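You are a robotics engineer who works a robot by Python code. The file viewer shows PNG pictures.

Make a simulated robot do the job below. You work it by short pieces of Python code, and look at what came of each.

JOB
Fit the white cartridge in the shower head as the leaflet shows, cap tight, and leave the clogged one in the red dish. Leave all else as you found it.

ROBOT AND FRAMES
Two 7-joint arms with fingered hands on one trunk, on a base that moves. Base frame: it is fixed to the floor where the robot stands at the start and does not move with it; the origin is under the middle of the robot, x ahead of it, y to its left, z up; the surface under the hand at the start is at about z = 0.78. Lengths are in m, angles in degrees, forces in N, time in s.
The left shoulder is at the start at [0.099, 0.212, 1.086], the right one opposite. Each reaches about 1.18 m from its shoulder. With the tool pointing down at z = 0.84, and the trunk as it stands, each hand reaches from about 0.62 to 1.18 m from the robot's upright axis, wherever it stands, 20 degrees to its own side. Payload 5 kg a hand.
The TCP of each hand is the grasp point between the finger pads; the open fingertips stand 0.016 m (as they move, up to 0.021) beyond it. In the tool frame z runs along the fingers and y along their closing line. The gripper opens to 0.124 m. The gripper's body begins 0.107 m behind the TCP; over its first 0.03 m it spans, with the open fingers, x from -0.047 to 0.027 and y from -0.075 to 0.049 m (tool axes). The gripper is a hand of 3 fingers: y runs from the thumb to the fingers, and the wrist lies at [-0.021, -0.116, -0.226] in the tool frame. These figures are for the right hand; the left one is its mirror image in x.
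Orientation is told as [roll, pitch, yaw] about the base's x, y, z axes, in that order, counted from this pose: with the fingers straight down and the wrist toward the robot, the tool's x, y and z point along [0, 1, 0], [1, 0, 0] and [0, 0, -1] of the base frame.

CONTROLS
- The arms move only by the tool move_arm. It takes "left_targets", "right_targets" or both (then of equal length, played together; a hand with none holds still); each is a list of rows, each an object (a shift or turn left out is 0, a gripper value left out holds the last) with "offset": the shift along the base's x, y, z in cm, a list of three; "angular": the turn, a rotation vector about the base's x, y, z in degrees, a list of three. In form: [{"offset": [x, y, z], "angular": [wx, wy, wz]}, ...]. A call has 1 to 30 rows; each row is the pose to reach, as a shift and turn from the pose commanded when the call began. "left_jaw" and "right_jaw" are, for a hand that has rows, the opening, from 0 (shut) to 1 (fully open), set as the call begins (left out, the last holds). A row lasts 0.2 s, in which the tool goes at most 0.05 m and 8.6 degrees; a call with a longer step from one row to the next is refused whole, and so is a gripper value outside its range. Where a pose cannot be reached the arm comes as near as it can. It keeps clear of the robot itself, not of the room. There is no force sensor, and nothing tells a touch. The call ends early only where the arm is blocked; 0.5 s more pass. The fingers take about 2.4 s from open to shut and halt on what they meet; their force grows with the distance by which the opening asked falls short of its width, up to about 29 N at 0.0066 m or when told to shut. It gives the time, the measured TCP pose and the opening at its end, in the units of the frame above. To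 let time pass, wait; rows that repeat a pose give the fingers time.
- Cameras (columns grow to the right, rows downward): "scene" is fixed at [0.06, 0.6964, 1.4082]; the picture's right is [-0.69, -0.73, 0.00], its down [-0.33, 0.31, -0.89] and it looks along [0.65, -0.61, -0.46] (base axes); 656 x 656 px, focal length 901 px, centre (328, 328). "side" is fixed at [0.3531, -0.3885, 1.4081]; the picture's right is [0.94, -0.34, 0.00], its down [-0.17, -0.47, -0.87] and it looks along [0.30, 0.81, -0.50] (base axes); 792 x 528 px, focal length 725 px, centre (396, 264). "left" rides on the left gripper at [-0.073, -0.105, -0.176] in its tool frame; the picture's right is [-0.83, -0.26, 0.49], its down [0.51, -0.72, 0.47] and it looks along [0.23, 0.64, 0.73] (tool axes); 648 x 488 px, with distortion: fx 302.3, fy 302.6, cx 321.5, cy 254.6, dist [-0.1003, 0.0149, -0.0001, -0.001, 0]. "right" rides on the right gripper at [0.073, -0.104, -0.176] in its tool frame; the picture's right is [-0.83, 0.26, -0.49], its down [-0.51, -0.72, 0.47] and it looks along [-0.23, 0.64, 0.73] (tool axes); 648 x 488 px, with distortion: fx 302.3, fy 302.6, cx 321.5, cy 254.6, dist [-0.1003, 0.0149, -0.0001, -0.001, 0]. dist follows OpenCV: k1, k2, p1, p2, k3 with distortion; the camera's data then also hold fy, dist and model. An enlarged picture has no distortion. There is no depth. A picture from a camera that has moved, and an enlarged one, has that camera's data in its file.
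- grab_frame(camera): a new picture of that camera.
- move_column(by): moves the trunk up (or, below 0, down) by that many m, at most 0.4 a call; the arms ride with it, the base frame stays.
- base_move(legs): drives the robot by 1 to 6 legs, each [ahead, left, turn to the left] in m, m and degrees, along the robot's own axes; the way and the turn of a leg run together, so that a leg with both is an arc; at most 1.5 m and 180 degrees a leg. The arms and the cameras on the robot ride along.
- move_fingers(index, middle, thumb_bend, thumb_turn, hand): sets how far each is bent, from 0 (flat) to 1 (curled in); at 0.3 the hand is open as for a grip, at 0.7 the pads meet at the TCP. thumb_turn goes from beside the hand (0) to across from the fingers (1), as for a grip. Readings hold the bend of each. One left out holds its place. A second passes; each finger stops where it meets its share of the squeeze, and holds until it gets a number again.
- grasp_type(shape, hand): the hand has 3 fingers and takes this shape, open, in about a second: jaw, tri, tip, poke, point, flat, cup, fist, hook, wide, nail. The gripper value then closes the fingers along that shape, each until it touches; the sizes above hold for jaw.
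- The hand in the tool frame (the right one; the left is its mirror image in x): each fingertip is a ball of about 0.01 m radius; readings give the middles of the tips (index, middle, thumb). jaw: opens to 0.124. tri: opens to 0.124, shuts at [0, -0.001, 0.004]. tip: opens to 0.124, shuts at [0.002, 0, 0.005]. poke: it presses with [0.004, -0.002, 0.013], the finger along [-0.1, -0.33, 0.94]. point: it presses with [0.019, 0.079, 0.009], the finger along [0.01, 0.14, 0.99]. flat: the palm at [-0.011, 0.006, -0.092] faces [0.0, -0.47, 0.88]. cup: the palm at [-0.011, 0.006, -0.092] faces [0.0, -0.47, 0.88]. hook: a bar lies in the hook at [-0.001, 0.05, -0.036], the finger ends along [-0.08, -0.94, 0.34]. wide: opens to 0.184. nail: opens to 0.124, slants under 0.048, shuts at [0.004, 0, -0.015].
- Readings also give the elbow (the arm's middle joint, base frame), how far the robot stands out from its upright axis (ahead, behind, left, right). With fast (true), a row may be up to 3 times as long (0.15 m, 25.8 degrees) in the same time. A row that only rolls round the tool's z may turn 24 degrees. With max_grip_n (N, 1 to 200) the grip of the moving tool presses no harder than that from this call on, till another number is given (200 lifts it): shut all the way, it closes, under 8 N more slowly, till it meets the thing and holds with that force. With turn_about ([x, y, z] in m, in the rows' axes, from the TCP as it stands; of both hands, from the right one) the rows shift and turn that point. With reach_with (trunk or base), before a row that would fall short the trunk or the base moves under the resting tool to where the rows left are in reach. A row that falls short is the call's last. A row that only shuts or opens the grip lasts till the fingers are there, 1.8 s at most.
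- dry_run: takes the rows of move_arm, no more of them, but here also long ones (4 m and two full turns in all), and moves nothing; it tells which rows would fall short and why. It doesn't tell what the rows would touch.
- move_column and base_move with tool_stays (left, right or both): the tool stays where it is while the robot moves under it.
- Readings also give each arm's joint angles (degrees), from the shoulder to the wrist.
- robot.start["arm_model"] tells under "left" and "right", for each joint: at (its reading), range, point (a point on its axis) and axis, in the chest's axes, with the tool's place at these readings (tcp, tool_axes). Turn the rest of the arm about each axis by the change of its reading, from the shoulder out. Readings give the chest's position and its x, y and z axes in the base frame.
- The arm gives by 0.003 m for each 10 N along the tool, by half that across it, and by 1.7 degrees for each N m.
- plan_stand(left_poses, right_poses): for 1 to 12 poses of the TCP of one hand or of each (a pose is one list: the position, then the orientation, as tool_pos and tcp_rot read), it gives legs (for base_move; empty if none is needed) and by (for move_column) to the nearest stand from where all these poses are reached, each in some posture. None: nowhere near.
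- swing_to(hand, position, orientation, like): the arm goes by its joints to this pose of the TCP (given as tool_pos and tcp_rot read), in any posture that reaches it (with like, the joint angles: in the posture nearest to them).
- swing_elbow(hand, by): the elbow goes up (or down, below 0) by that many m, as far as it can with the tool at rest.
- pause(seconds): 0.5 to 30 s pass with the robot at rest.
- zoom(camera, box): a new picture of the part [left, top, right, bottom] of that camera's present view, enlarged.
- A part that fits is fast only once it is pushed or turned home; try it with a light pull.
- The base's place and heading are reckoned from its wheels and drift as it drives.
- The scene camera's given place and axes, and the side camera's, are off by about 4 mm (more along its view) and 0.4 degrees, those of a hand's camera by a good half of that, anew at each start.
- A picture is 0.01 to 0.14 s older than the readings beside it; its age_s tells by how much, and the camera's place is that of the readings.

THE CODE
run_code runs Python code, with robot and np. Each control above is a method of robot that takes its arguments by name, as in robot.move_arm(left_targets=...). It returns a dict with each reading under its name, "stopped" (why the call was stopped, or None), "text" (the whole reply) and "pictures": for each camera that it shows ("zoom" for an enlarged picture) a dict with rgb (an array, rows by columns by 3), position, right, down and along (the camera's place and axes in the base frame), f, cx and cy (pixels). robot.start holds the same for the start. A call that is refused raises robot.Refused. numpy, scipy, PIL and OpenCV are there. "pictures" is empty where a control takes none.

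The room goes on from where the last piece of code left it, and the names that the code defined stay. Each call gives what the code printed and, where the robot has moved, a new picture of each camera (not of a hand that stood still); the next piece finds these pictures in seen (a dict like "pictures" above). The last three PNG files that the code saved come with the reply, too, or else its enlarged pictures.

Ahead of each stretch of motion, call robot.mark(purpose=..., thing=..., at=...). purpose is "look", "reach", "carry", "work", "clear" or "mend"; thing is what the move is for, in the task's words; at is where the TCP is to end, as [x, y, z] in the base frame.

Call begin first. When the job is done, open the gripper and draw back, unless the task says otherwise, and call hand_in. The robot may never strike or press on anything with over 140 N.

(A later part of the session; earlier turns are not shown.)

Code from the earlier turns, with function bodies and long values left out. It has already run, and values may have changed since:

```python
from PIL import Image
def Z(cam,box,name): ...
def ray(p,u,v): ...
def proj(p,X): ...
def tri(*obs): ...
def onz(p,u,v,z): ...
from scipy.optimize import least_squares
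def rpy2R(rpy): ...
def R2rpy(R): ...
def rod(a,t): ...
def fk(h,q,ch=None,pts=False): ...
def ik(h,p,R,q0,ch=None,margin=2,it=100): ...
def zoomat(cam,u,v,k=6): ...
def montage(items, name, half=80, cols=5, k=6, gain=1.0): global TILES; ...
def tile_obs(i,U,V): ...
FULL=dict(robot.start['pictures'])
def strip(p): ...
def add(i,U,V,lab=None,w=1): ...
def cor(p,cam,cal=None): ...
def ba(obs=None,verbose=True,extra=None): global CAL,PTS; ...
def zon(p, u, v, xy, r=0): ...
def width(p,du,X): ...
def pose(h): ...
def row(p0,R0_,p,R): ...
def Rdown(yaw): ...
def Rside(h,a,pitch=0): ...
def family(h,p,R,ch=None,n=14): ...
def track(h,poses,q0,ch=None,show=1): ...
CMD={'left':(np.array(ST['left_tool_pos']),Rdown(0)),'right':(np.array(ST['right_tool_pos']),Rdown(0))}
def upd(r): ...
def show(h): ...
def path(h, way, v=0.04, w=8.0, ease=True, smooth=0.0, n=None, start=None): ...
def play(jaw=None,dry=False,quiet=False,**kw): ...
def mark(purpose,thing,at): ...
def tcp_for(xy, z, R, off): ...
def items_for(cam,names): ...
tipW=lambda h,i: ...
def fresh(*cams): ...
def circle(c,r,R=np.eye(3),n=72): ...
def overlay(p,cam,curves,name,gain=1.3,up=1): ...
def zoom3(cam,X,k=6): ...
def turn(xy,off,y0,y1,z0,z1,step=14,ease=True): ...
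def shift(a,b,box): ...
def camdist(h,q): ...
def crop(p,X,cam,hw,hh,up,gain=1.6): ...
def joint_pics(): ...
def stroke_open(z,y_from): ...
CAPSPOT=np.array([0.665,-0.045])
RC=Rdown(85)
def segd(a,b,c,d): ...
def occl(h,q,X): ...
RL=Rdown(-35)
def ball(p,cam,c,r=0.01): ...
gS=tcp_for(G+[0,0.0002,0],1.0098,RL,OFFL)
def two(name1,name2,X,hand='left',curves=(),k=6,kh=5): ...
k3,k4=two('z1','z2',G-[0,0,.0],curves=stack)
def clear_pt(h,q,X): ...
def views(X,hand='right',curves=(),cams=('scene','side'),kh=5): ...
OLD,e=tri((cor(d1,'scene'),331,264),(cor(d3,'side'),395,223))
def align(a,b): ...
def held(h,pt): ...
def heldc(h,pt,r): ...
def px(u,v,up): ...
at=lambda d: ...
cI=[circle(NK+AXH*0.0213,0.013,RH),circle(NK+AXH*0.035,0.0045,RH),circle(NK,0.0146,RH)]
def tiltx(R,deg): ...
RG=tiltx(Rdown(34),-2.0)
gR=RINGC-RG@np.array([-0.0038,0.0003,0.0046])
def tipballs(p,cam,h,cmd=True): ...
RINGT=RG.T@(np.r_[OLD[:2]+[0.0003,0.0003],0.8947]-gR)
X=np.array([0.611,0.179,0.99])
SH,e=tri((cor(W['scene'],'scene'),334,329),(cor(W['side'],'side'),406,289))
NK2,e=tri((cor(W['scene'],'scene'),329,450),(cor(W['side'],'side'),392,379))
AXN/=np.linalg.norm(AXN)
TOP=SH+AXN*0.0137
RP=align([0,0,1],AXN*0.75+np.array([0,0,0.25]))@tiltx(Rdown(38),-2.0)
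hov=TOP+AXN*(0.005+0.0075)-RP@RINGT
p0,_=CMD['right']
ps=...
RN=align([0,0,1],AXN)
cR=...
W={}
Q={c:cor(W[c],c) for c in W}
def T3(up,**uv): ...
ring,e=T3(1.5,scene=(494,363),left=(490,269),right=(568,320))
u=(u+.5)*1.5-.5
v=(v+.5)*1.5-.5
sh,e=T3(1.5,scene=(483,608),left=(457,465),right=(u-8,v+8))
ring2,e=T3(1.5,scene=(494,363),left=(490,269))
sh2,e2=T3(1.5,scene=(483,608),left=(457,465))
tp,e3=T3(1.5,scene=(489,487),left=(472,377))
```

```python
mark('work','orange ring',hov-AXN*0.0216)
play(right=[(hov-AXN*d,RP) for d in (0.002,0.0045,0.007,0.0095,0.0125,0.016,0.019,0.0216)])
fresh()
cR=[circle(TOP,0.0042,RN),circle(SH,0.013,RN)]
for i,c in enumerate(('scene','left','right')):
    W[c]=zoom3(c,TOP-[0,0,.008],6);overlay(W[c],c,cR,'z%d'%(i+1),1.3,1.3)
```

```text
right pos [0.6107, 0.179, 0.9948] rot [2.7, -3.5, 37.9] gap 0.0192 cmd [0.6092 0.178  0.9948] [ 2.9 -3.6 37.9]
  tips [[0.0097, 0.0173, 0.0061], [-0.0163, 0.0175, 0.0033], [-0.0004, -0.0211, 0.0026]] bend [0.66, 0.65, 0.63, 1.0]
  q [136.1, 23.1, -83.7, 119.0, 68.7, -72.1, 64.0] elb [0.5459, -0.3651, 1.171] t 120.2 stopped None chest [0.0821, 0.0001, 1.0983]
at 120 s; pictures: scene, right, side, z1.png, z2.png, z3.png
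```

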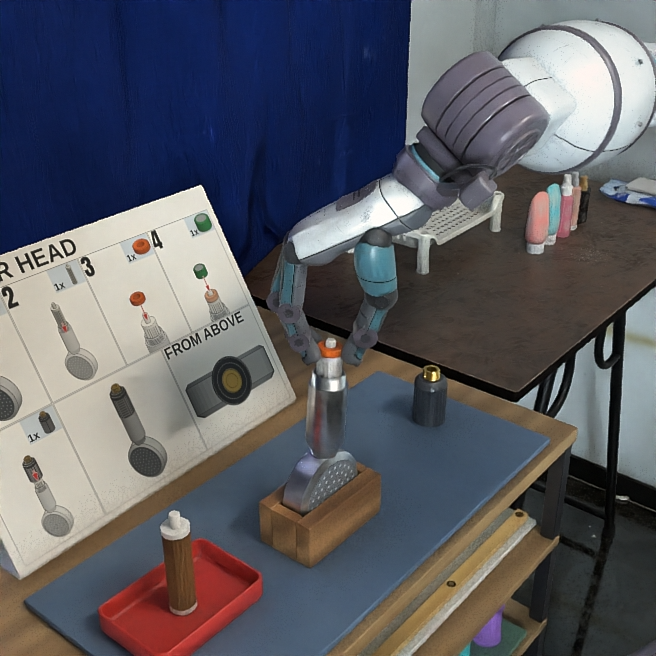

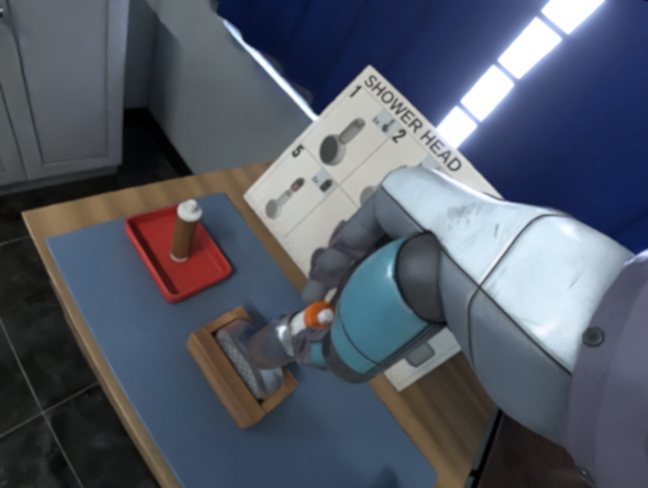

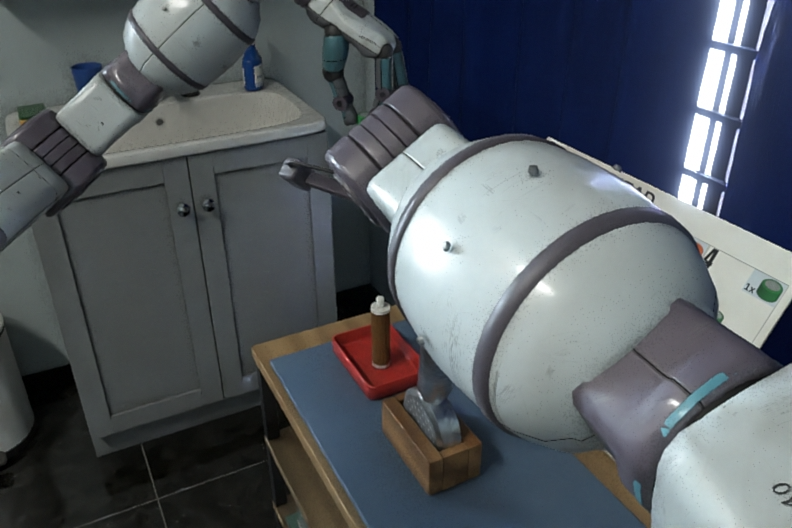

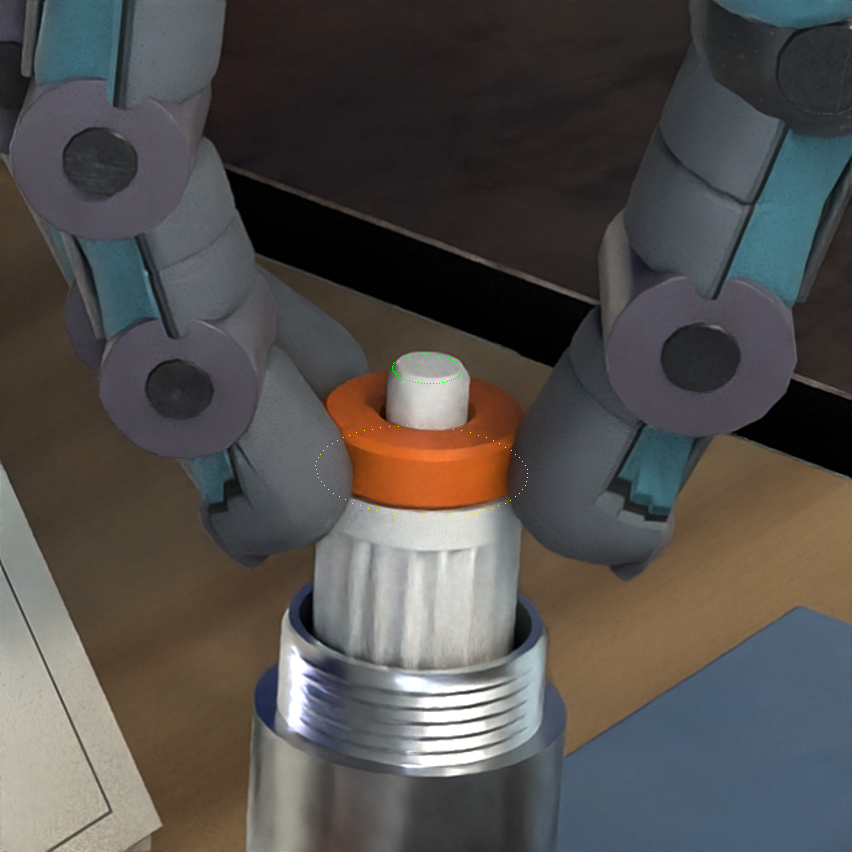

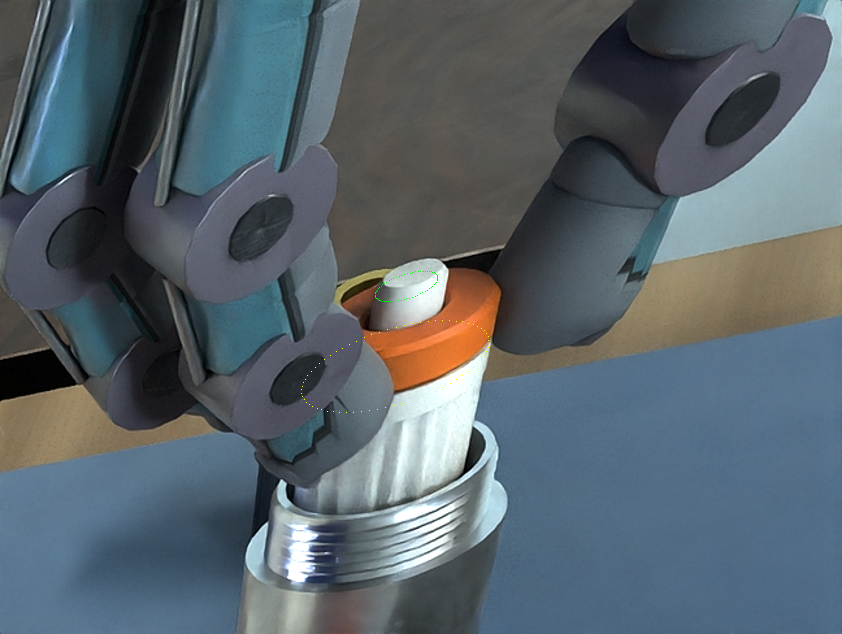

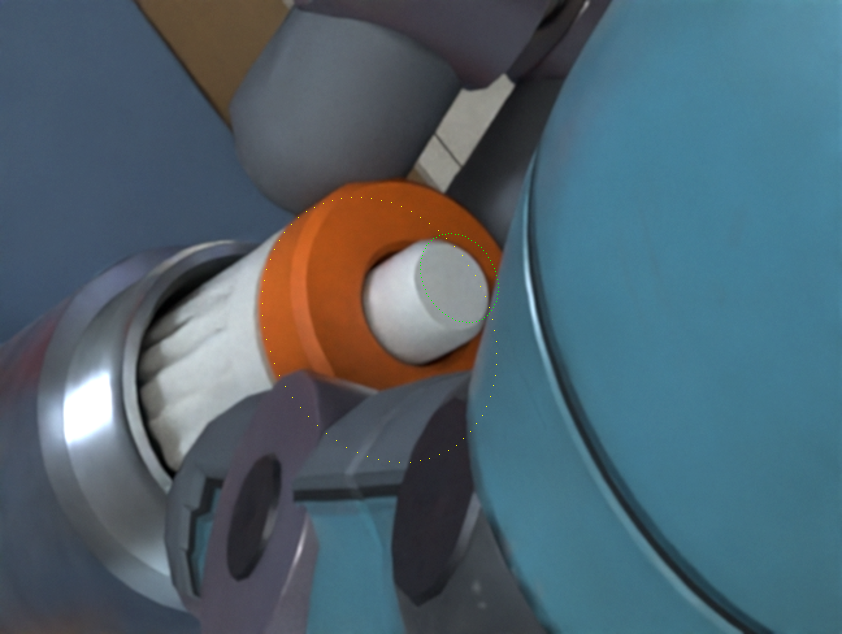

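```python
ST_IN=np.array([0.004,0.0,0.0006])
m1=zoom3('left',held('left',ST_IN),6)
Image.fromarray(m1['rgb']).resize((972,732),Image.BICUBIC).save('z1.png')
Image.fromarray(np.clip(k3['rgb']*1.4,0,255).astype(np.uint8)).crop((270,60,510,280)).resize((960,880),Image.BICUBIC).save('z2.png')
```

```text
at 120 s; pictures: z1.png, z2.png
```

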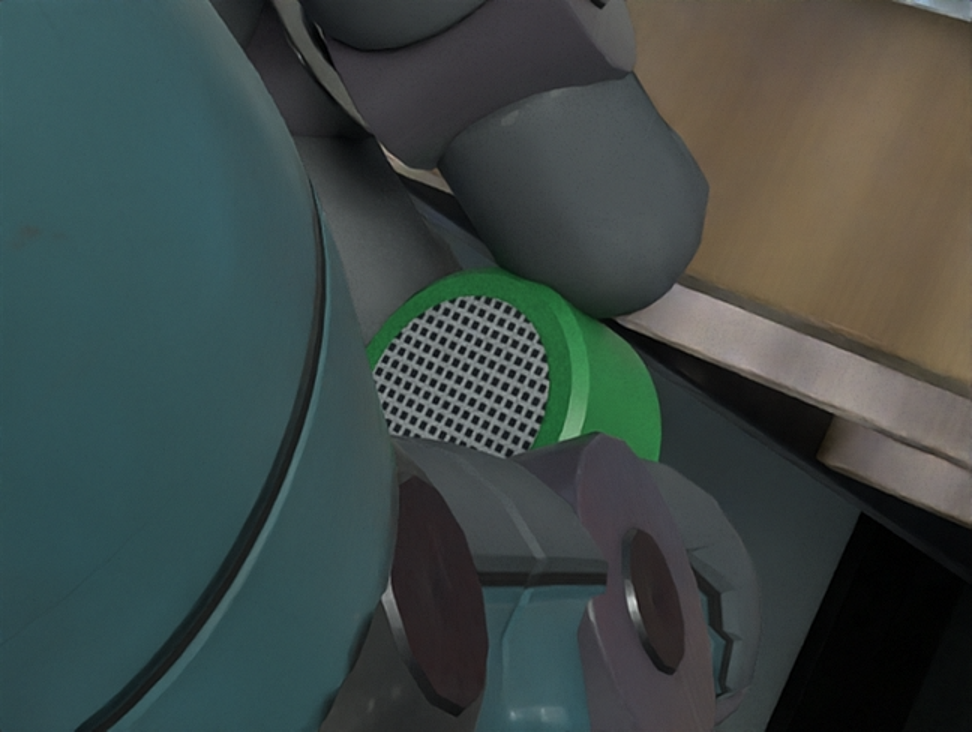

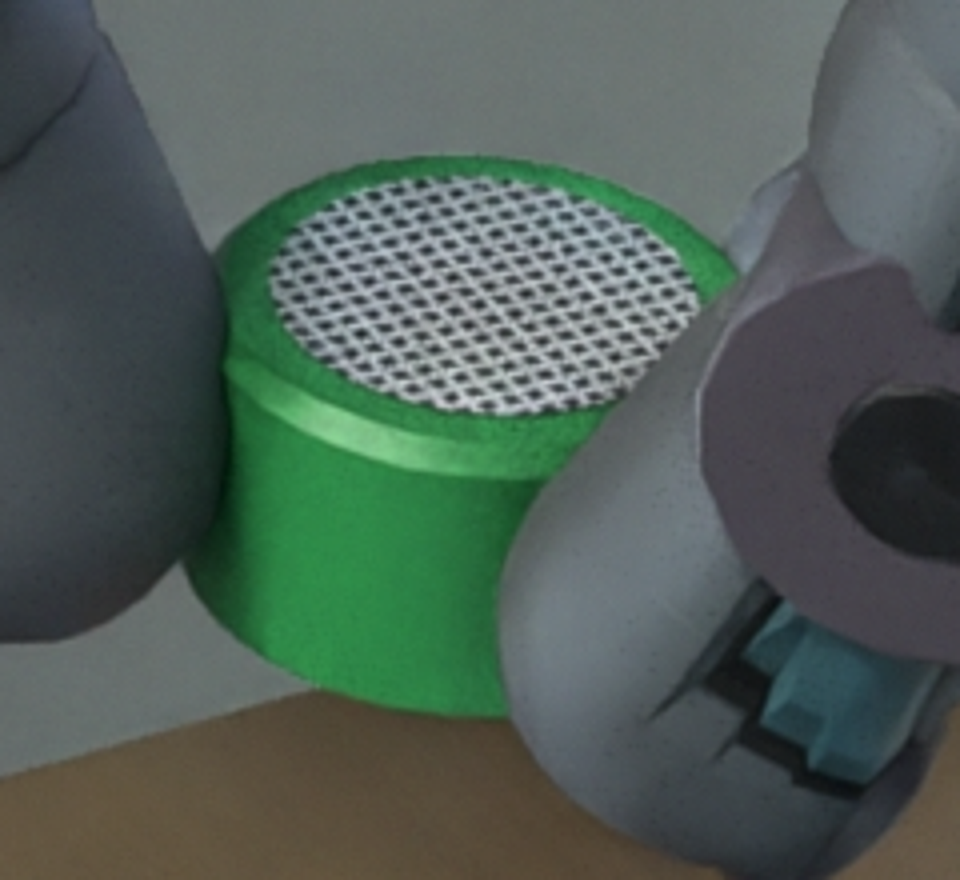

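```python
def cam_in_tool(p,cam,P,R):
    q=dict(cor(p,cam));q['position']=R.T@(q['position']-P)
    for k in('right','down','along'): q[k]=R.T@q[k]
    return q
def fit_cyl(data,c0,a0):
    # data: (camera, points, radius, offset along the axis)
    a0=np.array(a0,float);B=align([0,0,1],a0)
    def res(x):
        a=B@np.array([x[3],x[4],1.]);a/=np.linalg.norm(a);r=[]
        for q,pts,rad,off in data:
            c=x[:3]+a*off;uv=proj(q,circle(c,rad,align([0,0,1],a),720));sc=((c-q['position'])@q['along'])/q['f']
            for pt in pts: r.append(np.linalg.norm(uv-pt,axis=1).min()*sc*1000)
        return np.array(r)
    s=least_squares(res,np.r_[c0,0,0],x_scale=[.001,.001,.001,.05,.05],diff_step=None,jac='3-point')
    a=B@np.array([s.x[3],s.x[4],1.]);return s.x[:3],a/np.linalg.norm(a),np.sqrt(np.mean(s.fun**2))
cp=lambda pts,up,o=(0,0):[np.array(px(u,v,up))+o for u,v in pts]
qs=cam_in_tool(k3,'side',gS+[0,0,0.024],RL);ql=cam_in_tool(m1,'left',*pose('left'))
ds=[(qs,cp([(270,280),(300,218),(370,185),(450,174),(550,188),(640,228),(698,295),(620,403),(520,416),(420,403),(330,362),(285,320)],4,(270,60)),0.009,0),
    (qs,cp([(186,568),(215,620),(270,665),(350,700),(430,714),(500,716)],4,(270,60)),0.012,-0.013)]
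dl=[(ql,cp([(372,378),(395,340),(430,308),(470,295),(510,303),(540,335),(550,385),(542,425),(520,453)],1.5),0.009,0),
    (ql,cp([(640,357),(655,395),(661,440)],1.5),0.012,-0.013)]
for d in (ds+dl,ds,dl):
    print(fit_cyl(d,[0.004,0.001,0.0005],[0,0.12,-1]))
SC_,SA_,_=fit_cyl(ds+dl,[0.004,0.001,0.0005],[0,0.12,-1])
```

```text
(array([ 0.007 , -0.0006,  0.0013]), array([ 0.0015,  0.0691, -0.9976]), np.float64(0.5030810803828758))
(array([-0.0019,  0.0006, -0.0039]), array([ 0.0042,  0.0714, -0.9974]), np.float64(0.15809540522011972))
(array([0.0074, 0.0003, 0.0014]), array([ 0.0013,  0.0626, -0.998 ]), np.float64(0.12024263700406596))
at 120 s; pictures: none, as the robot has not moved
```

```python
SC_=np.array([0.006,0.0,0.001])
pr,Rr=CMD['right']
mark('clear','orange ring',pr+[0,0,0.045])
play(right=[(pr+[0,0,0.0005],Rr)]*3,jaw=0.52,quiet=True)
CAPXY=CAPSPOT+[0.0005,0.0006]
gcap=tcp_for(CAPXY,0.8205,RC,np.array([-0.002,-0.001]))
up=[(pr+[0,0,dz],Rr) for dz in (0.008,0.024)]
psr=up+path('right',[(pr+[0.002,-0.012,0.05],Rdown(42)),(np.array([0.635,0.05,1.01]),Rdown(65)),(gcap+[-0.002,0.004,0.09],RC),(gcap+[0,0,0.03],RC),(gcap,RC)],start=up[-1],smooth=0.4,v=0.04)
RS=align(RL@SA_,AXN)@RL
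hovL=TOP+AXN*(0.008+0.013)-RS@SC_
psl=path('left',[(hovL+[0.008,0.06,0.03],RS),(hovL+[0.001,0.008,0.014],RS),(hovL,RS)],smooth=0.5,v=0.036)
psl=[CMD['left']]*max(0,len(psr)+1-len(psl))+psl
for a,b in zip(psl,psr+[psr[-1]]*5): print(np.round(a[0],3),np.round(b[0],3))
mark('carry','green strainer',hovL-AXN*0.014)
play(left=psl,right=psr)
fresh()
def strc():
    a=CMD['left'][1]@SA_;c=held('left',SC_);Ra=align([0,0,1],a);return [circle(c,0.009,Ra),circle(c-a*0.013,0.012,Ra)]
cR=[circle(TOP,0.0042,RN),circle(SH+AXN*0.0075,0.012,RN)]+strc()
for i,c in enumerate(('side','left','scene')):
    W[c]=zoom3(c,TOP+[0,0,.003],6);overlay(W[c],c,cR,'z%d'%(i+1),1.3,1.5 if c!='scene' else 1)
```

```text
[0.659 0.564 1.075] [0.609 0.178 1.003]
[0.657 0.547 1.074] [0.609 0.178 1.019]
[0.654 0.519 1.072] [0.61  0.175 1.026]
[0.649 0.485 1.069] [0.612 0.162 1.041]
[0.645 0.451 1.067] [0.619 0.127 1.033]
[0.641 0.416 1.065] [0.627 0.09  1.022]
[0.636 0.382 1.063] [0.635 0.053 1.009]
[0.632 0.348 1.06 ] [0.642 0.026 0.983]
[0.628 0.314 1.058] [ 0.65  -0.     0.954]
[0.623 0.28  1.056] [ 0.658 -0.026  0.925]
[0.619 0.246 1.054] [ 0.662 -0.041  0.891]
[0.615 0.212 1.048] [ 0.663 -0.043  0.853]
[0.611 0.185 1.038] [ 0.664 -0.043  0.829]
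[0.609 0.172 1.027] [ 0.664 -0.043  0.82 ]
[0.609 0.169 1.023] [ 0.664 -0.043  0.82 ]
left pos [0.61, 0.169, 1.0233] rot [3.1, -1.1, -35.3] gap 0.0113 cmd [0.609  0.1686 1.0227] [  3.2  -0.9 -35.2]
  tips [[-0.0079, 0.012, 0.0054], [0.0158, 0.016, 0.0044], [0.0, -0.0198, 0.0038]] bend [0.68, 0.66, 0.66, 1.0]
  q [99.1, 50.5, -31.9, 130.9, 75.5, -98.0, 28.6] elb [0.3953, 0.5713, 0.9674] t 125.8 stopped None chest [0.0825, 0.0001, 1.0976]
right pos [0.6639, -0.0414, 0.8203] rot [0.0, 0.2, 85.0] gap 0.0619 cmd [ 0.6636 -0.0432  0.8205] [ 0.  0. 85.]
  tips [[0.0091, 0.0413, 0.0048], [-0.0163, 0.0415, 0.0052], [-0.0003, -0.0434, 0.0038]] bend [0.49, 0.49, 0.51, 1.0]
  q [114.6, 46.9, -80.3, 111.0, 97.9, -60.0, -25.3] elb [0.4476, -0.5375, 1.0192] t 125.8 stopped None chest [0.0825, 0.0001, 1.0976]
at 126 s; pictures: scene, right, left, side, z1.png, z2.png, z3.png
```

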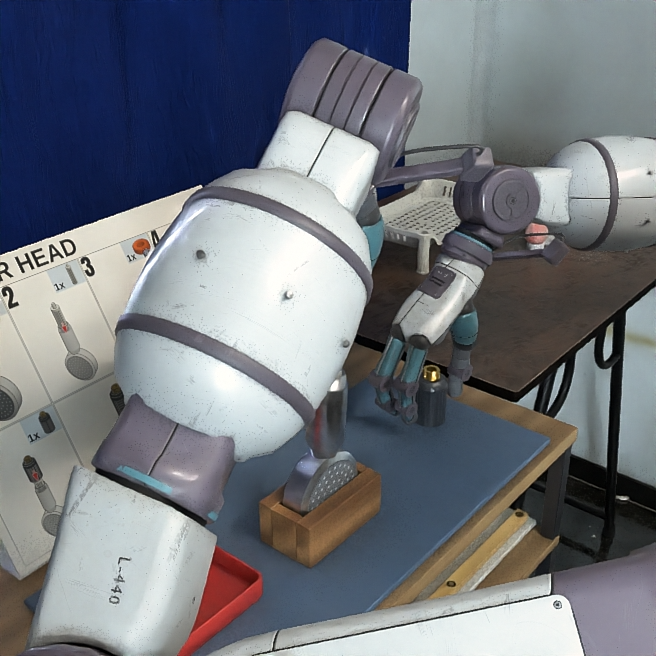

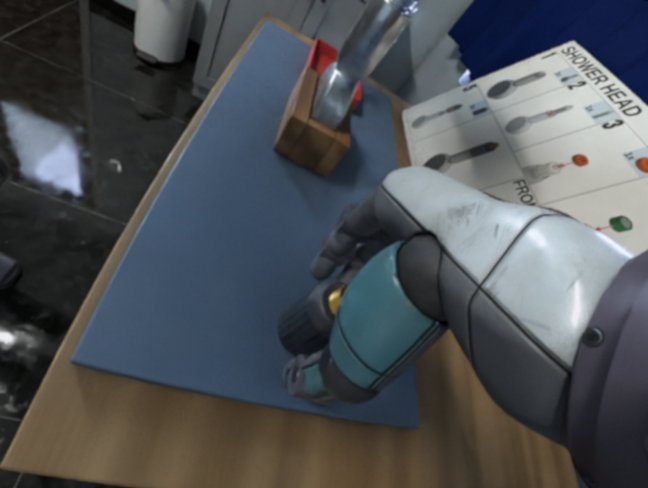

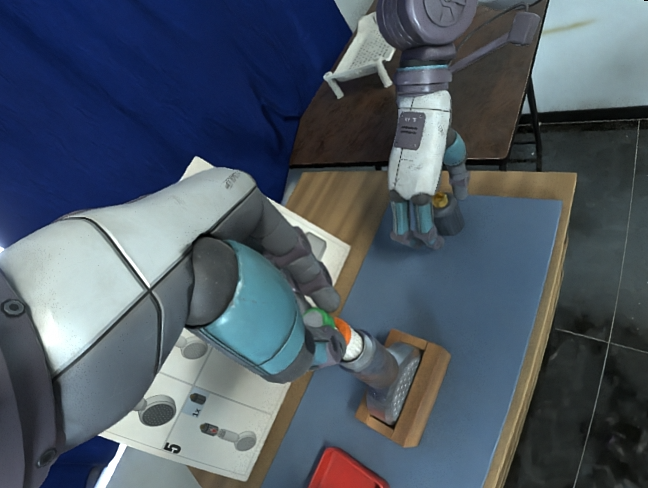

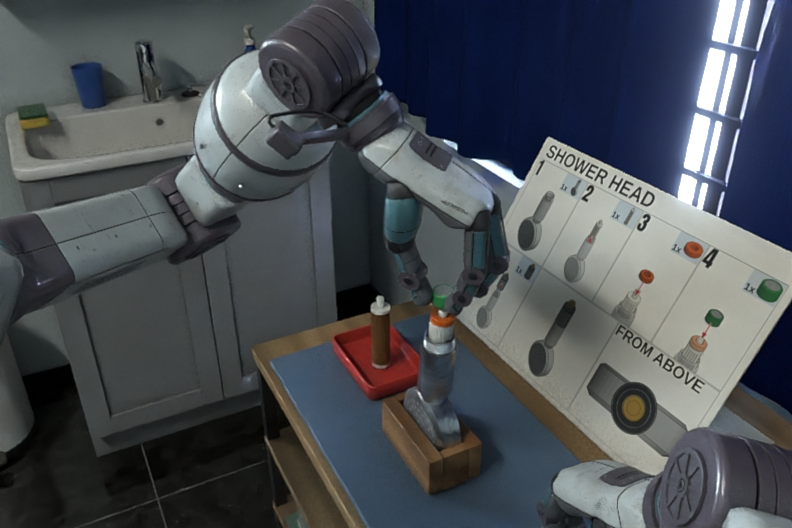

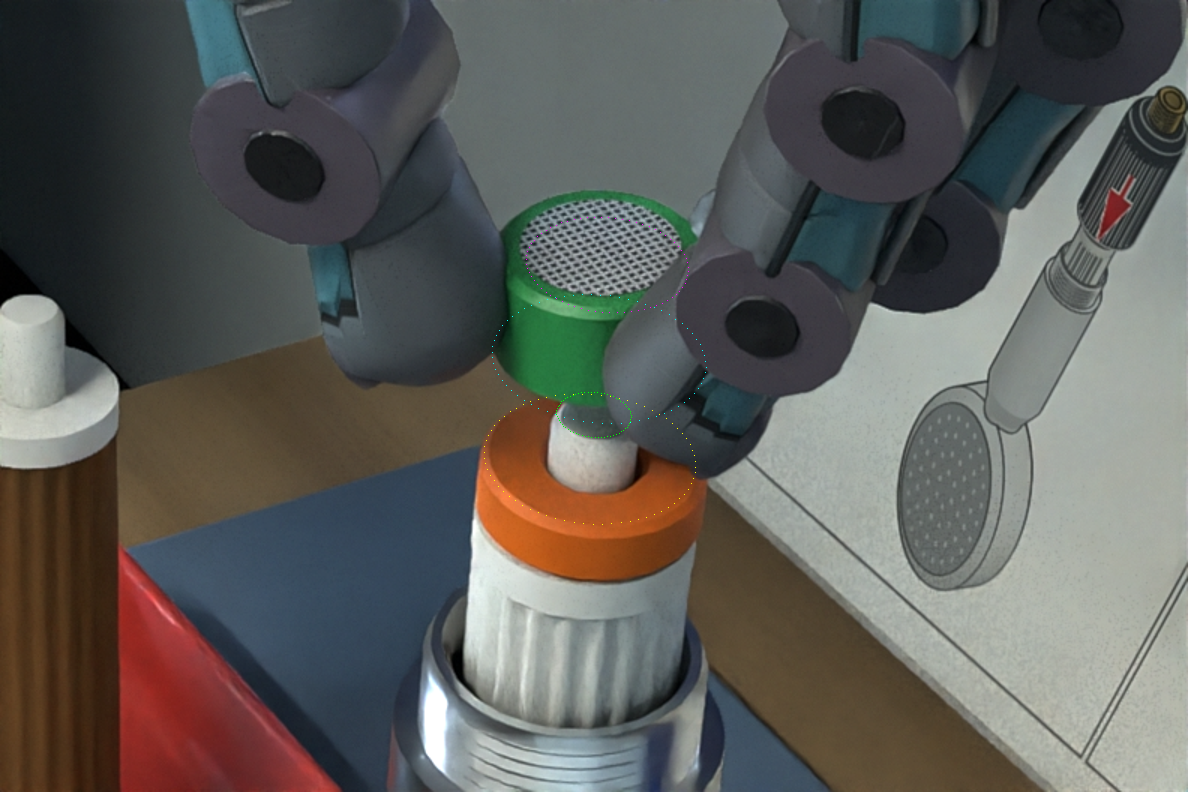

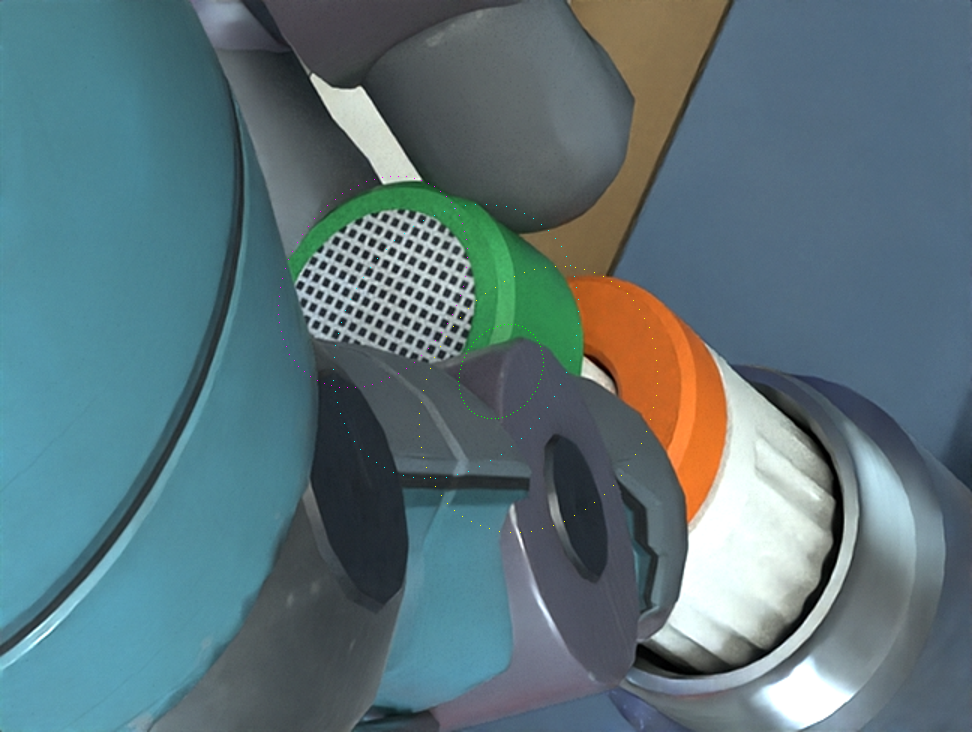

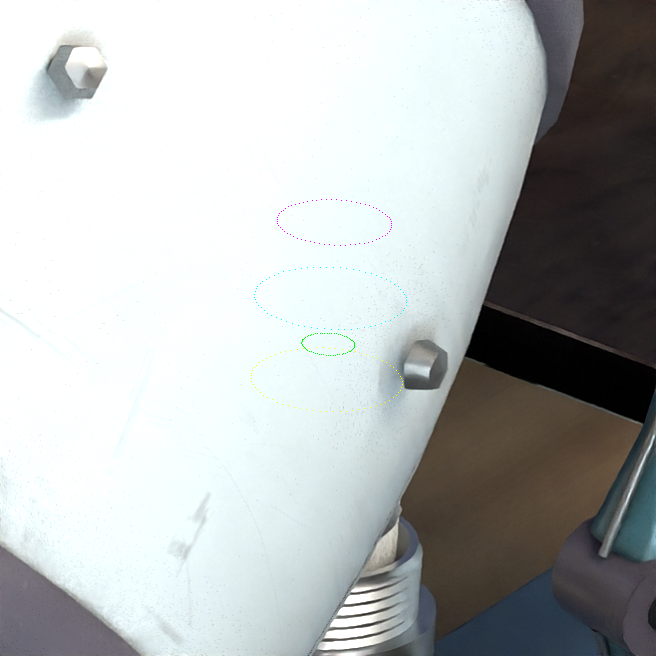

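```python
Q={c:cor(W[c],c) for c in W}
dS=[(Q['side'],cp([(521,240),(545,210),(600,198),(650,212),(682,245),(650,285),(600,296),(550,283)],1.5),0.009,0),
    (Q['side'],cp([(497,355),(520,382),(560,400),(600,406)],1.5),0.012,-0.013),
    (Q['left'],cp([(297,290),(320,250),(360,217),(400,209),(440,220),(468,255),(475,300),(468,340),(448,358),(315,338)],1.5),0.009,0),
    (Q['left'],cp([(560,272),(577,305),(583,345)],1.5),0.012,-0.013)]
dR=[(Q['side'],cp([(477,515),(500,548),(550,574),(600,581),(650,572),(690,548)],1.5),0.013,-0.007),
    (Q['side'],cp([(546,462),(560,483),(595,493),(630,483),(642,462)],1.5),0.00575,0),
    (Q['left'],cp([(712,352),(725,400),(725,450),(712,495),(695,520)],1.5),0.013,-0.007),
    (Q['left'],cp([(590,354),(610,372),(620,395)],1.5),0.00575,0),
    (Q['left'],cp([(660,308),(685,350),(695,400),(690,445),(678,478)],1.5),0.013,-0.001)]
cS,aS,eS=fit_cyl(dS,held('left',SC_),AXN);cRg,aRg,eR=fit_cyl(dR,SH+AXN*0.0075,AXN)
print(cS,aS,eS);print(cRg,aRg,eR)
d=(cS-aS*0.013)-cRg;print('strainer foot off axis',d-(d@AXN)*AXN,'height',d@AXN)
cv=[circle(cS,0.009,align([0,0,1],aS)),circle(cS-aS*.013,0.012,align([0,0,1],aS)),circle(cRg,0.00575,RN),circle(cRg-AXN*0.007,0.013,RN),circle(cRg-AXN*0.001,0.013,RN)]
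overlay(W['side'],'side',cv,'z1',1.3,1.5);overlay(W['left'],'left',cv,'z2',1.1,1.5)
```

```text
[0.6106 0.1752 1.0229] [-0.0891  0.0248  0.9957] 1.1486179595900106
[0.6108 0.175  0.9935] [-0.007   0.1751  0.9845] 0.7118806849086607
strainer foot off axis [0.0007 0.0011 0.0001] height 0.016442840987484424
at 126 s; pictures: z1.png, z2.png
```

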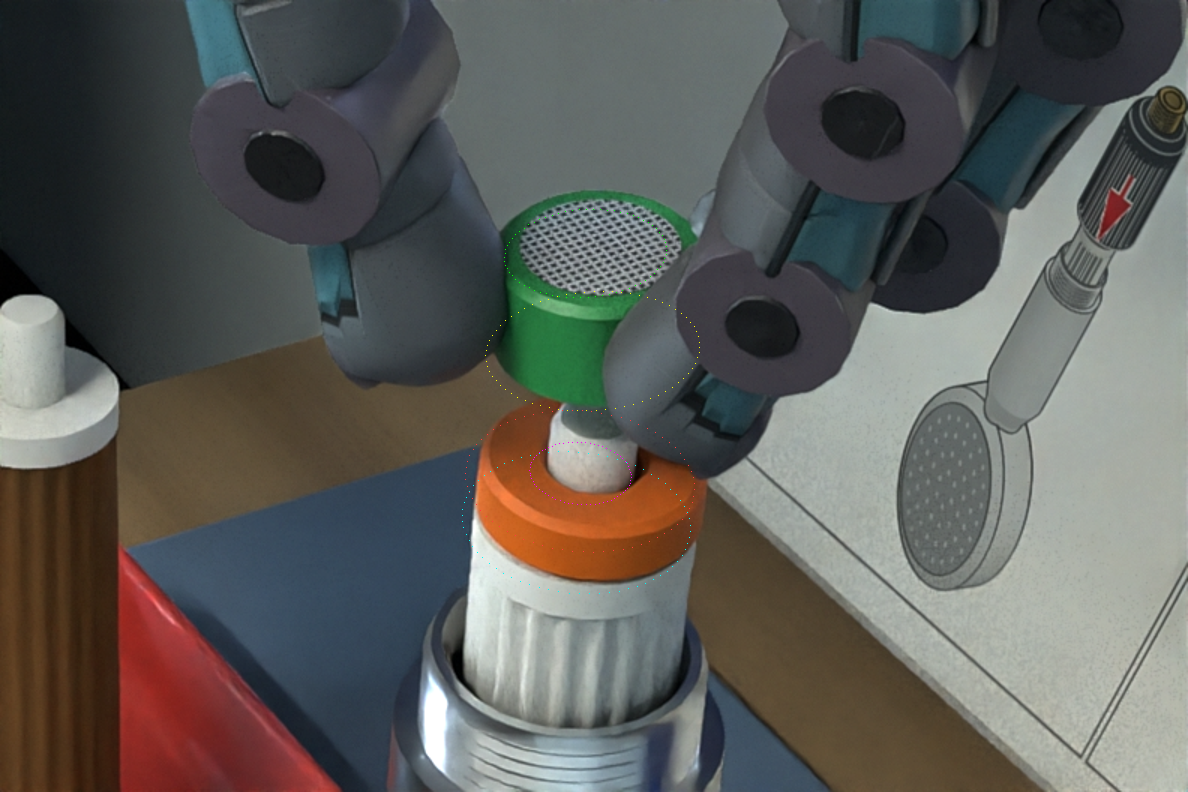

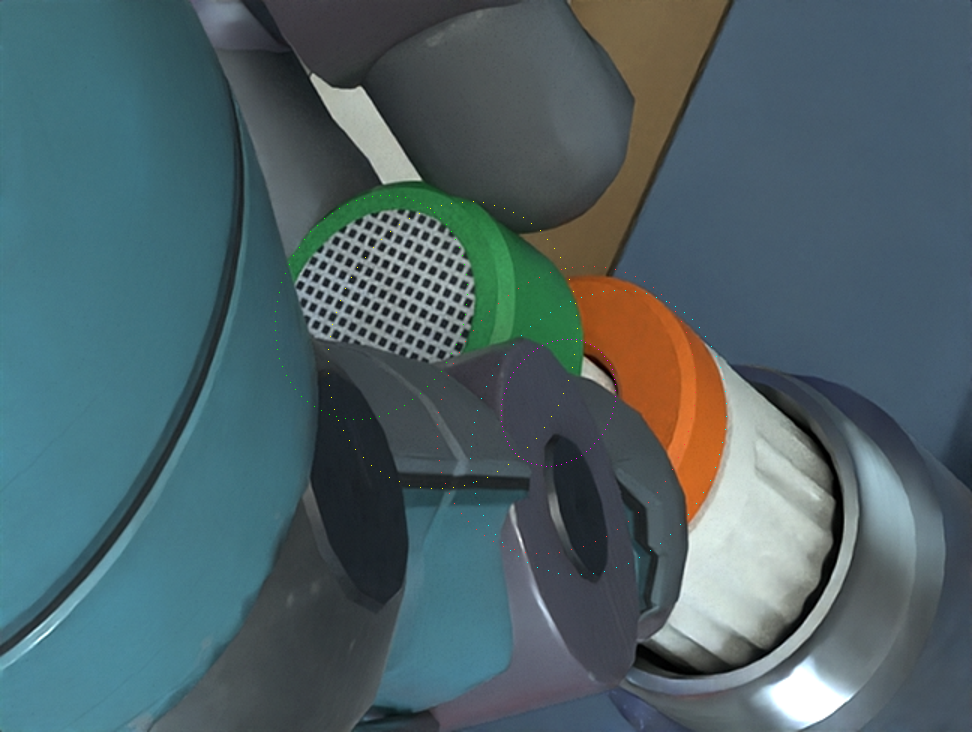

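```python
def fit_pair(dA,dB,cA,aA,cB,aB,movecam,sa=0.03):
    BA_,BB_=align([0,0,1],aA),align([0,0,1],aB)
    def un(x):
        a=BA_@np.array([x[3],x[4],1.]);b=BB_@np.array([x[8],x[9],1.]);return x[:3],a/np.linalg.norm(a),x[5:8],b/np.linalg.norm(b),x[10:13]
    def res(x):
        c1,a1_,c2,a2_,t=un(x);r=[]
        for data,c0,a in((dA,c1,a1_),(dB,c2,a2_)):
            for q,pts,rad,off in data:
                c=c0+a*off+(t if q is movecam else 0);uv=proj(q,circle(c,rad,align([0,0,1],a),1440));sc=((c-q['position'])@q['along'])/q['f']
                for pt in pts:
                    i=np.linalg.norm(uv-pt,axis=1).argmin();tg=uv[(i+1)%1439]-uv[(i-1)%1439];tg/=np.linalg.norm(tg)
                    r.append(((pt-uv[i])@[tg[1],-tg[0]])*sc/0.00015)
        return np.r_[r,t/0.002,x[[3,4,8,9]]/sa]
    s=least_squares(res,np.r_[cA,0,0,cB,0,0,0,0,0],x_scale=[.001]*3+[.05]*2+[.001]*3+[.05]*2+[.001]*3)
    cov=np.linalg.inv(s.jac.T@s.jac);J=np.zeros((3,13));J[:,:3]=np.eye(3);J[:,5:8]=-np.eye(3)
    return un(s.x),np.sqrt(np.mean(s.fun**2))*0.15,np.sqrt(np.diag(J@cov@J.T))
(cS,aS,cRg,aRg,t),rms,sd=fit_pair(dS,dR,held('left',SC_),AXN,SH+AXN*0.0075,AXN,Q['left'])
print(cS,aS,cRg,aRg,'cam',t,'rms mm',rms,'sd',sd)
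d=(cS-aS*0.013)-cRg;offS=d-(d@aRg)*aRg;print('strainer foot off axis',offS,'height',d@aRg)
cv=[circle(cS,0.009,align([0,0,1],aS)),circle(cS-aS*.013,0.012,align([0,0,1],aS)),circle(cRg,0.00575,RN),circle(cRg-AXN*0.007,0.013,RN),circle(cRg-AXN*0.001,0.013,RN),circle(cRg+aRg*0.0062,0.0042,RN)]
overlay(W['side'],'side',cv,'z1',1.3,1.5);overlay(W['left'],'left',[c+t for c in cv],'z2',1.1,1.5)
```

```text
[0.6149 0.1803 1.0199] [-0.0059 -0.0751  0.9972] [0.6149 0.1809 0.9901] [ 0.0034 -0.0202  0.9998] cam [-0.0002 -0.0049 -0.0039] rms mm 0.3289294345727833 sd [0.0001 0.0001 0.0002]
strainer foot off axis [0.     0.0007 0.    ] height 0.01675354676176766
at 126 s; pictures: z1.png, z2.png
```

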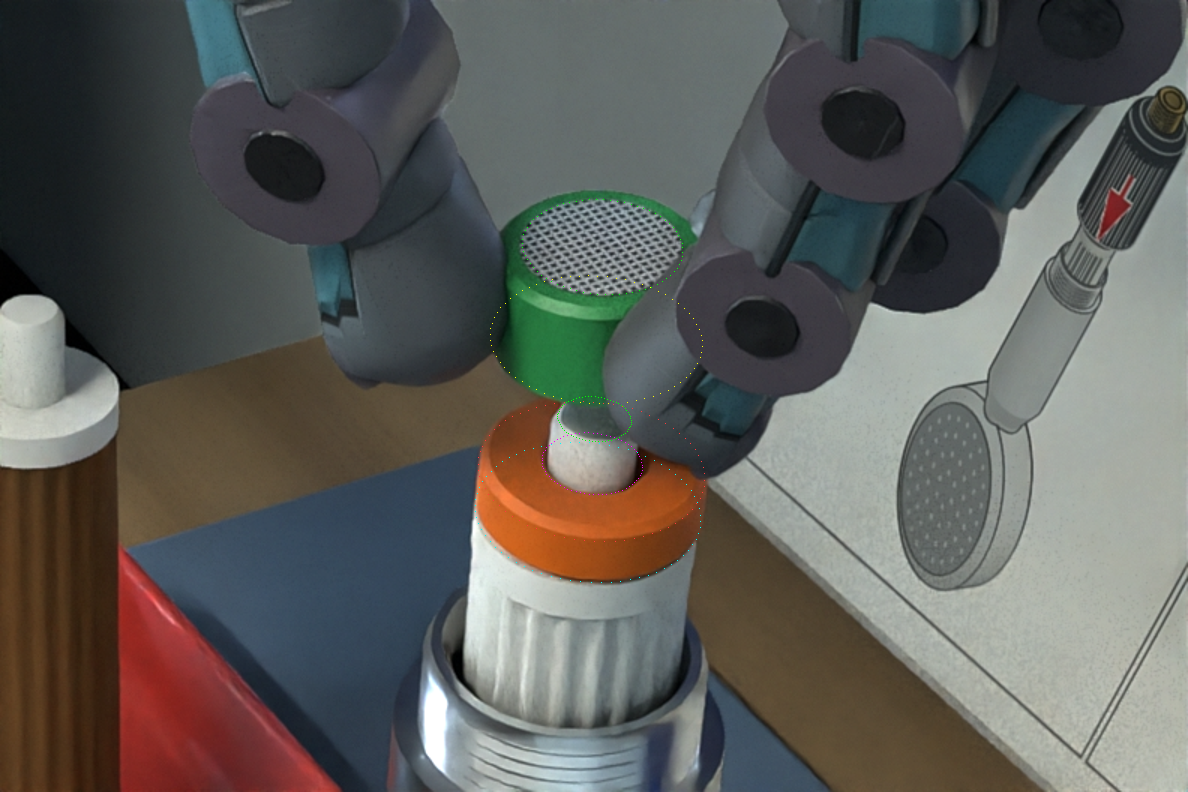

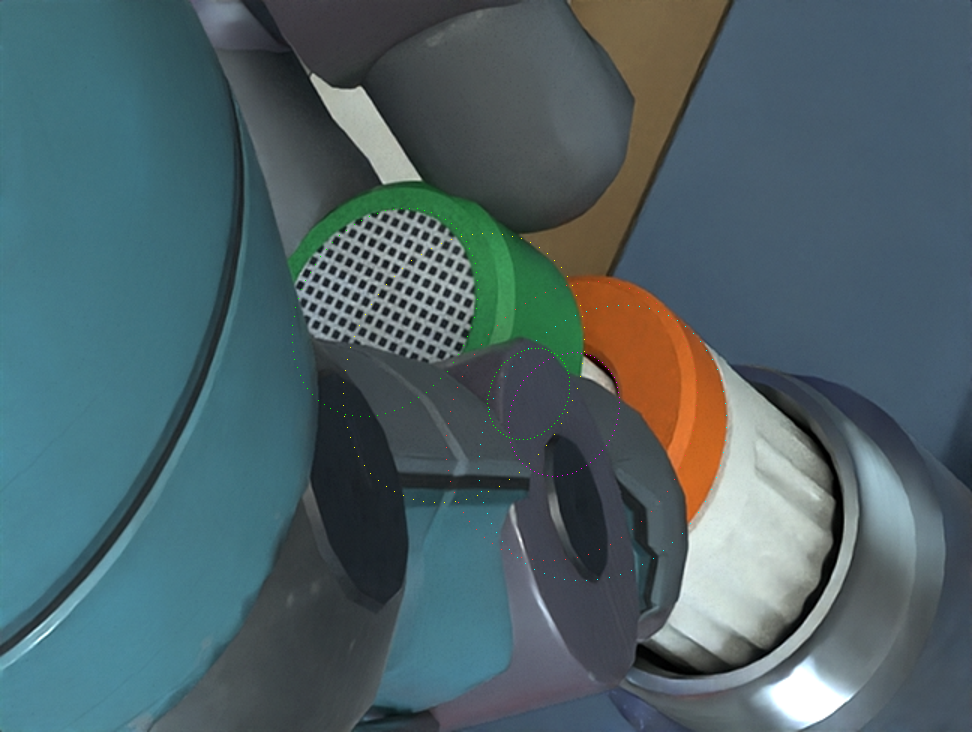

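```python
print(strip(m1));print(strip(W['left']));print(strip(FULL['left']))
q=cam_in_tool(W['left'],'left',*pose('left'));print(q['position'],ql['position'],q['along'],ql['along'])
for qq,c,a in((ql,SC_,SA_),(q,SC_,SA_)):
    uv=proj(qq,circle(c,0.009,align([0,0,1],a)))*1.5;print(uv.min(0),uv.max(0))
```

```text
{'position': array([0.5318, 0.5715, 1.2518]), 'right': array([-0.6908, -0.5287, -0.4931]), 'down': array([-0.2984,  0.8297, -0.4717]), 'along': array([ 0.6585, -0.1787, -0.731 ]), 'f': 1764.0, 'cx': 362.1, 'cy': -130.7, 'age_s': 0.107, 'cam': 'left'}
{'position': array([0.4732, 0.1646, 1.1917]), 'right': array([-0.669 , -0.5102, -0.5404]), 'down': array([-0.2762,  0.8457, -0.4565]), 'along': array([ 0.69  , -0.1561, -0.7067]), 'f': 1776.8, 'cx': 308.3, 'cy': -190.4, 'age_s': 0.105, 'cam': 'left'}
{'position': array([0.4732, 0.1646, 1.1917]), 'right': array([-0.669 , -0.5102, -0.5404]), 'down': array([-0.2762,  0.8457, -0.4565]), 'along': array([ 0.69  , -0.1561, -0.7067]), 'f': 302.3, 'cx': 321.5, 'cy': 254.6, 'fy': 302.6, 'dist': array([-0.1003,  0.0149, -0.0001, -0.001 ,  0.    ]), 'model': 'radial', 'age_s': 0.105}
[-0.0746 -0.107  -0.1746] [-0.0732 -0.1044 -0.1756] [0.2338 0.638  0.7337] [0.233  0.6398 0.7323]
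[373.7282 287.8987] [562.2705 500.2307]
[263.8453 172.946 ] [451.7265 384.4898]
at 126 s; pictures: none, as the robot has not moved
```

```python
dS[2]=(Q['left'],cp([(320,250),(360,217),(400,209),(440,220),(468,255),(475,300),(468,340)],1.5),0.009,0)
(cS,aS,cRg,aRg,t),rms,sd=fit_pair(dS,dR,held('left',SC_),AXN,SH+AXN*0.0075,AXN,Q['left'],sa=0.02)
print(cS,aS,cRg,aRg,'cam',t,'rms mm',rms,'sd',sd)
d=(cS-aS*0.013)-cRg;offS=d-(d@aRg)*aRg;print('strainer foot off axis',offS,'height',d@aRg)
cv=[circle(cS,0.009,align([0,0,1],aS)),circle(cS-aS*.013,0.012,align([0,0,1],aS)),circle(cRg,0.00575,RN),circle(cRg-AXN*0.007,0.013,RN),circle(cRg-AXN*0.001,0.013,RN),circle(cRg+aRg*0.0062,0.0042,RN)]
overlay(W['side'],'side',cv,'z1',1.3,1.5);overlay(W['left'],'left',[c+t for c in cv],'z2',1.1,1.5)
```

```text
[0.6134 0.1774 1.0219] [-0.027  -0.0746  0.9968] [0.6135 0.1777 0.9928] [ 0.0094 -0.0591  0.9982] cam [-0.0023 -0.0018 -0.0012] rms mm 0.13184313181939877 sd [0.0001 0.0001 0.0002]
strainer foot off axis [0.0001 0.0016 0.0001] height 0.016065968206623742
at 126 s; pictures: z1.png, z2.png
```

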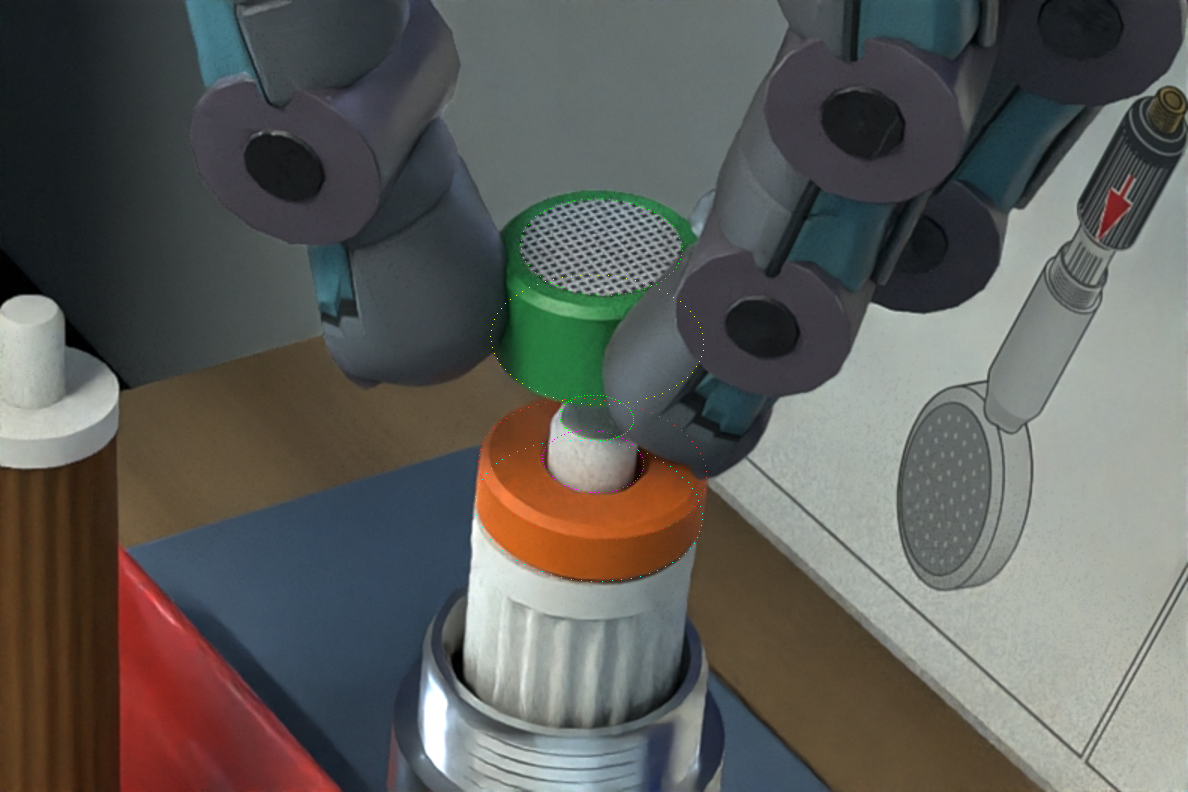

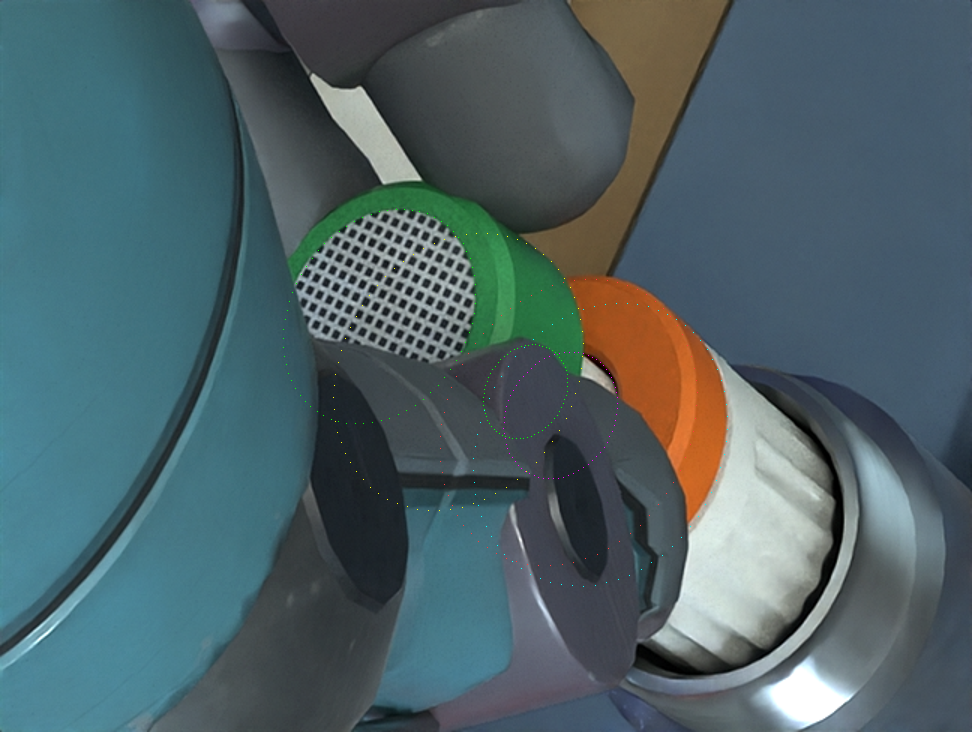

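```python
AXM=np.array([0.010,-0.066,1.0]);AXM/=np.linalg.norm(AXM)
h2_=hovL+[-0.0003,-0.0013,0]
mark('work','green strainer',h2_-AXM*0.017)
play(left=[(h2_-AXM*d,RS) for d in (0.003,0.006,0.008,0.010,0.012)])
fresh('side','left')
cv=[circle(cRg,0.00575,RN),circle(cRg-AXN*0.007,0.013,RN),circle(cRg+AXM*0.004,0.012,RN),circle(cRg+AXM*0.017,0.009,RN)]
for i,c in enumerate(('side','left')):
    W[c]=zoom3(c,TOP,6);overlay(W[c],c,cv,'z%d'%(i+1),1.3,1.4)
```

```text
left pos [0.6084, 0.1685, 1.0111] rot [3.0, -1.3, -35.3] gap 0.0113 cmd [0.6086 0.1681 1.0107] [  3.2  -0.9 -35.2]
  tips [[-0.0079, 0.012, 0.0054], [0.0158, 0.016, 0.0044], [0.0, -0.0198, 0.0038]] bend [0.68, 0.66, 0.66, 1.0]
  q [97.6, 50.9, -32.1, 131.6, 74.5, -96.9, 28.5] elb [0.3892, 0.5726, 0.9607] t 127.0 stopped None chest [0.0825, 0.0002, 1.0976]
at 127 s; pictures: scene, left, side, z1.png, z2.png
```

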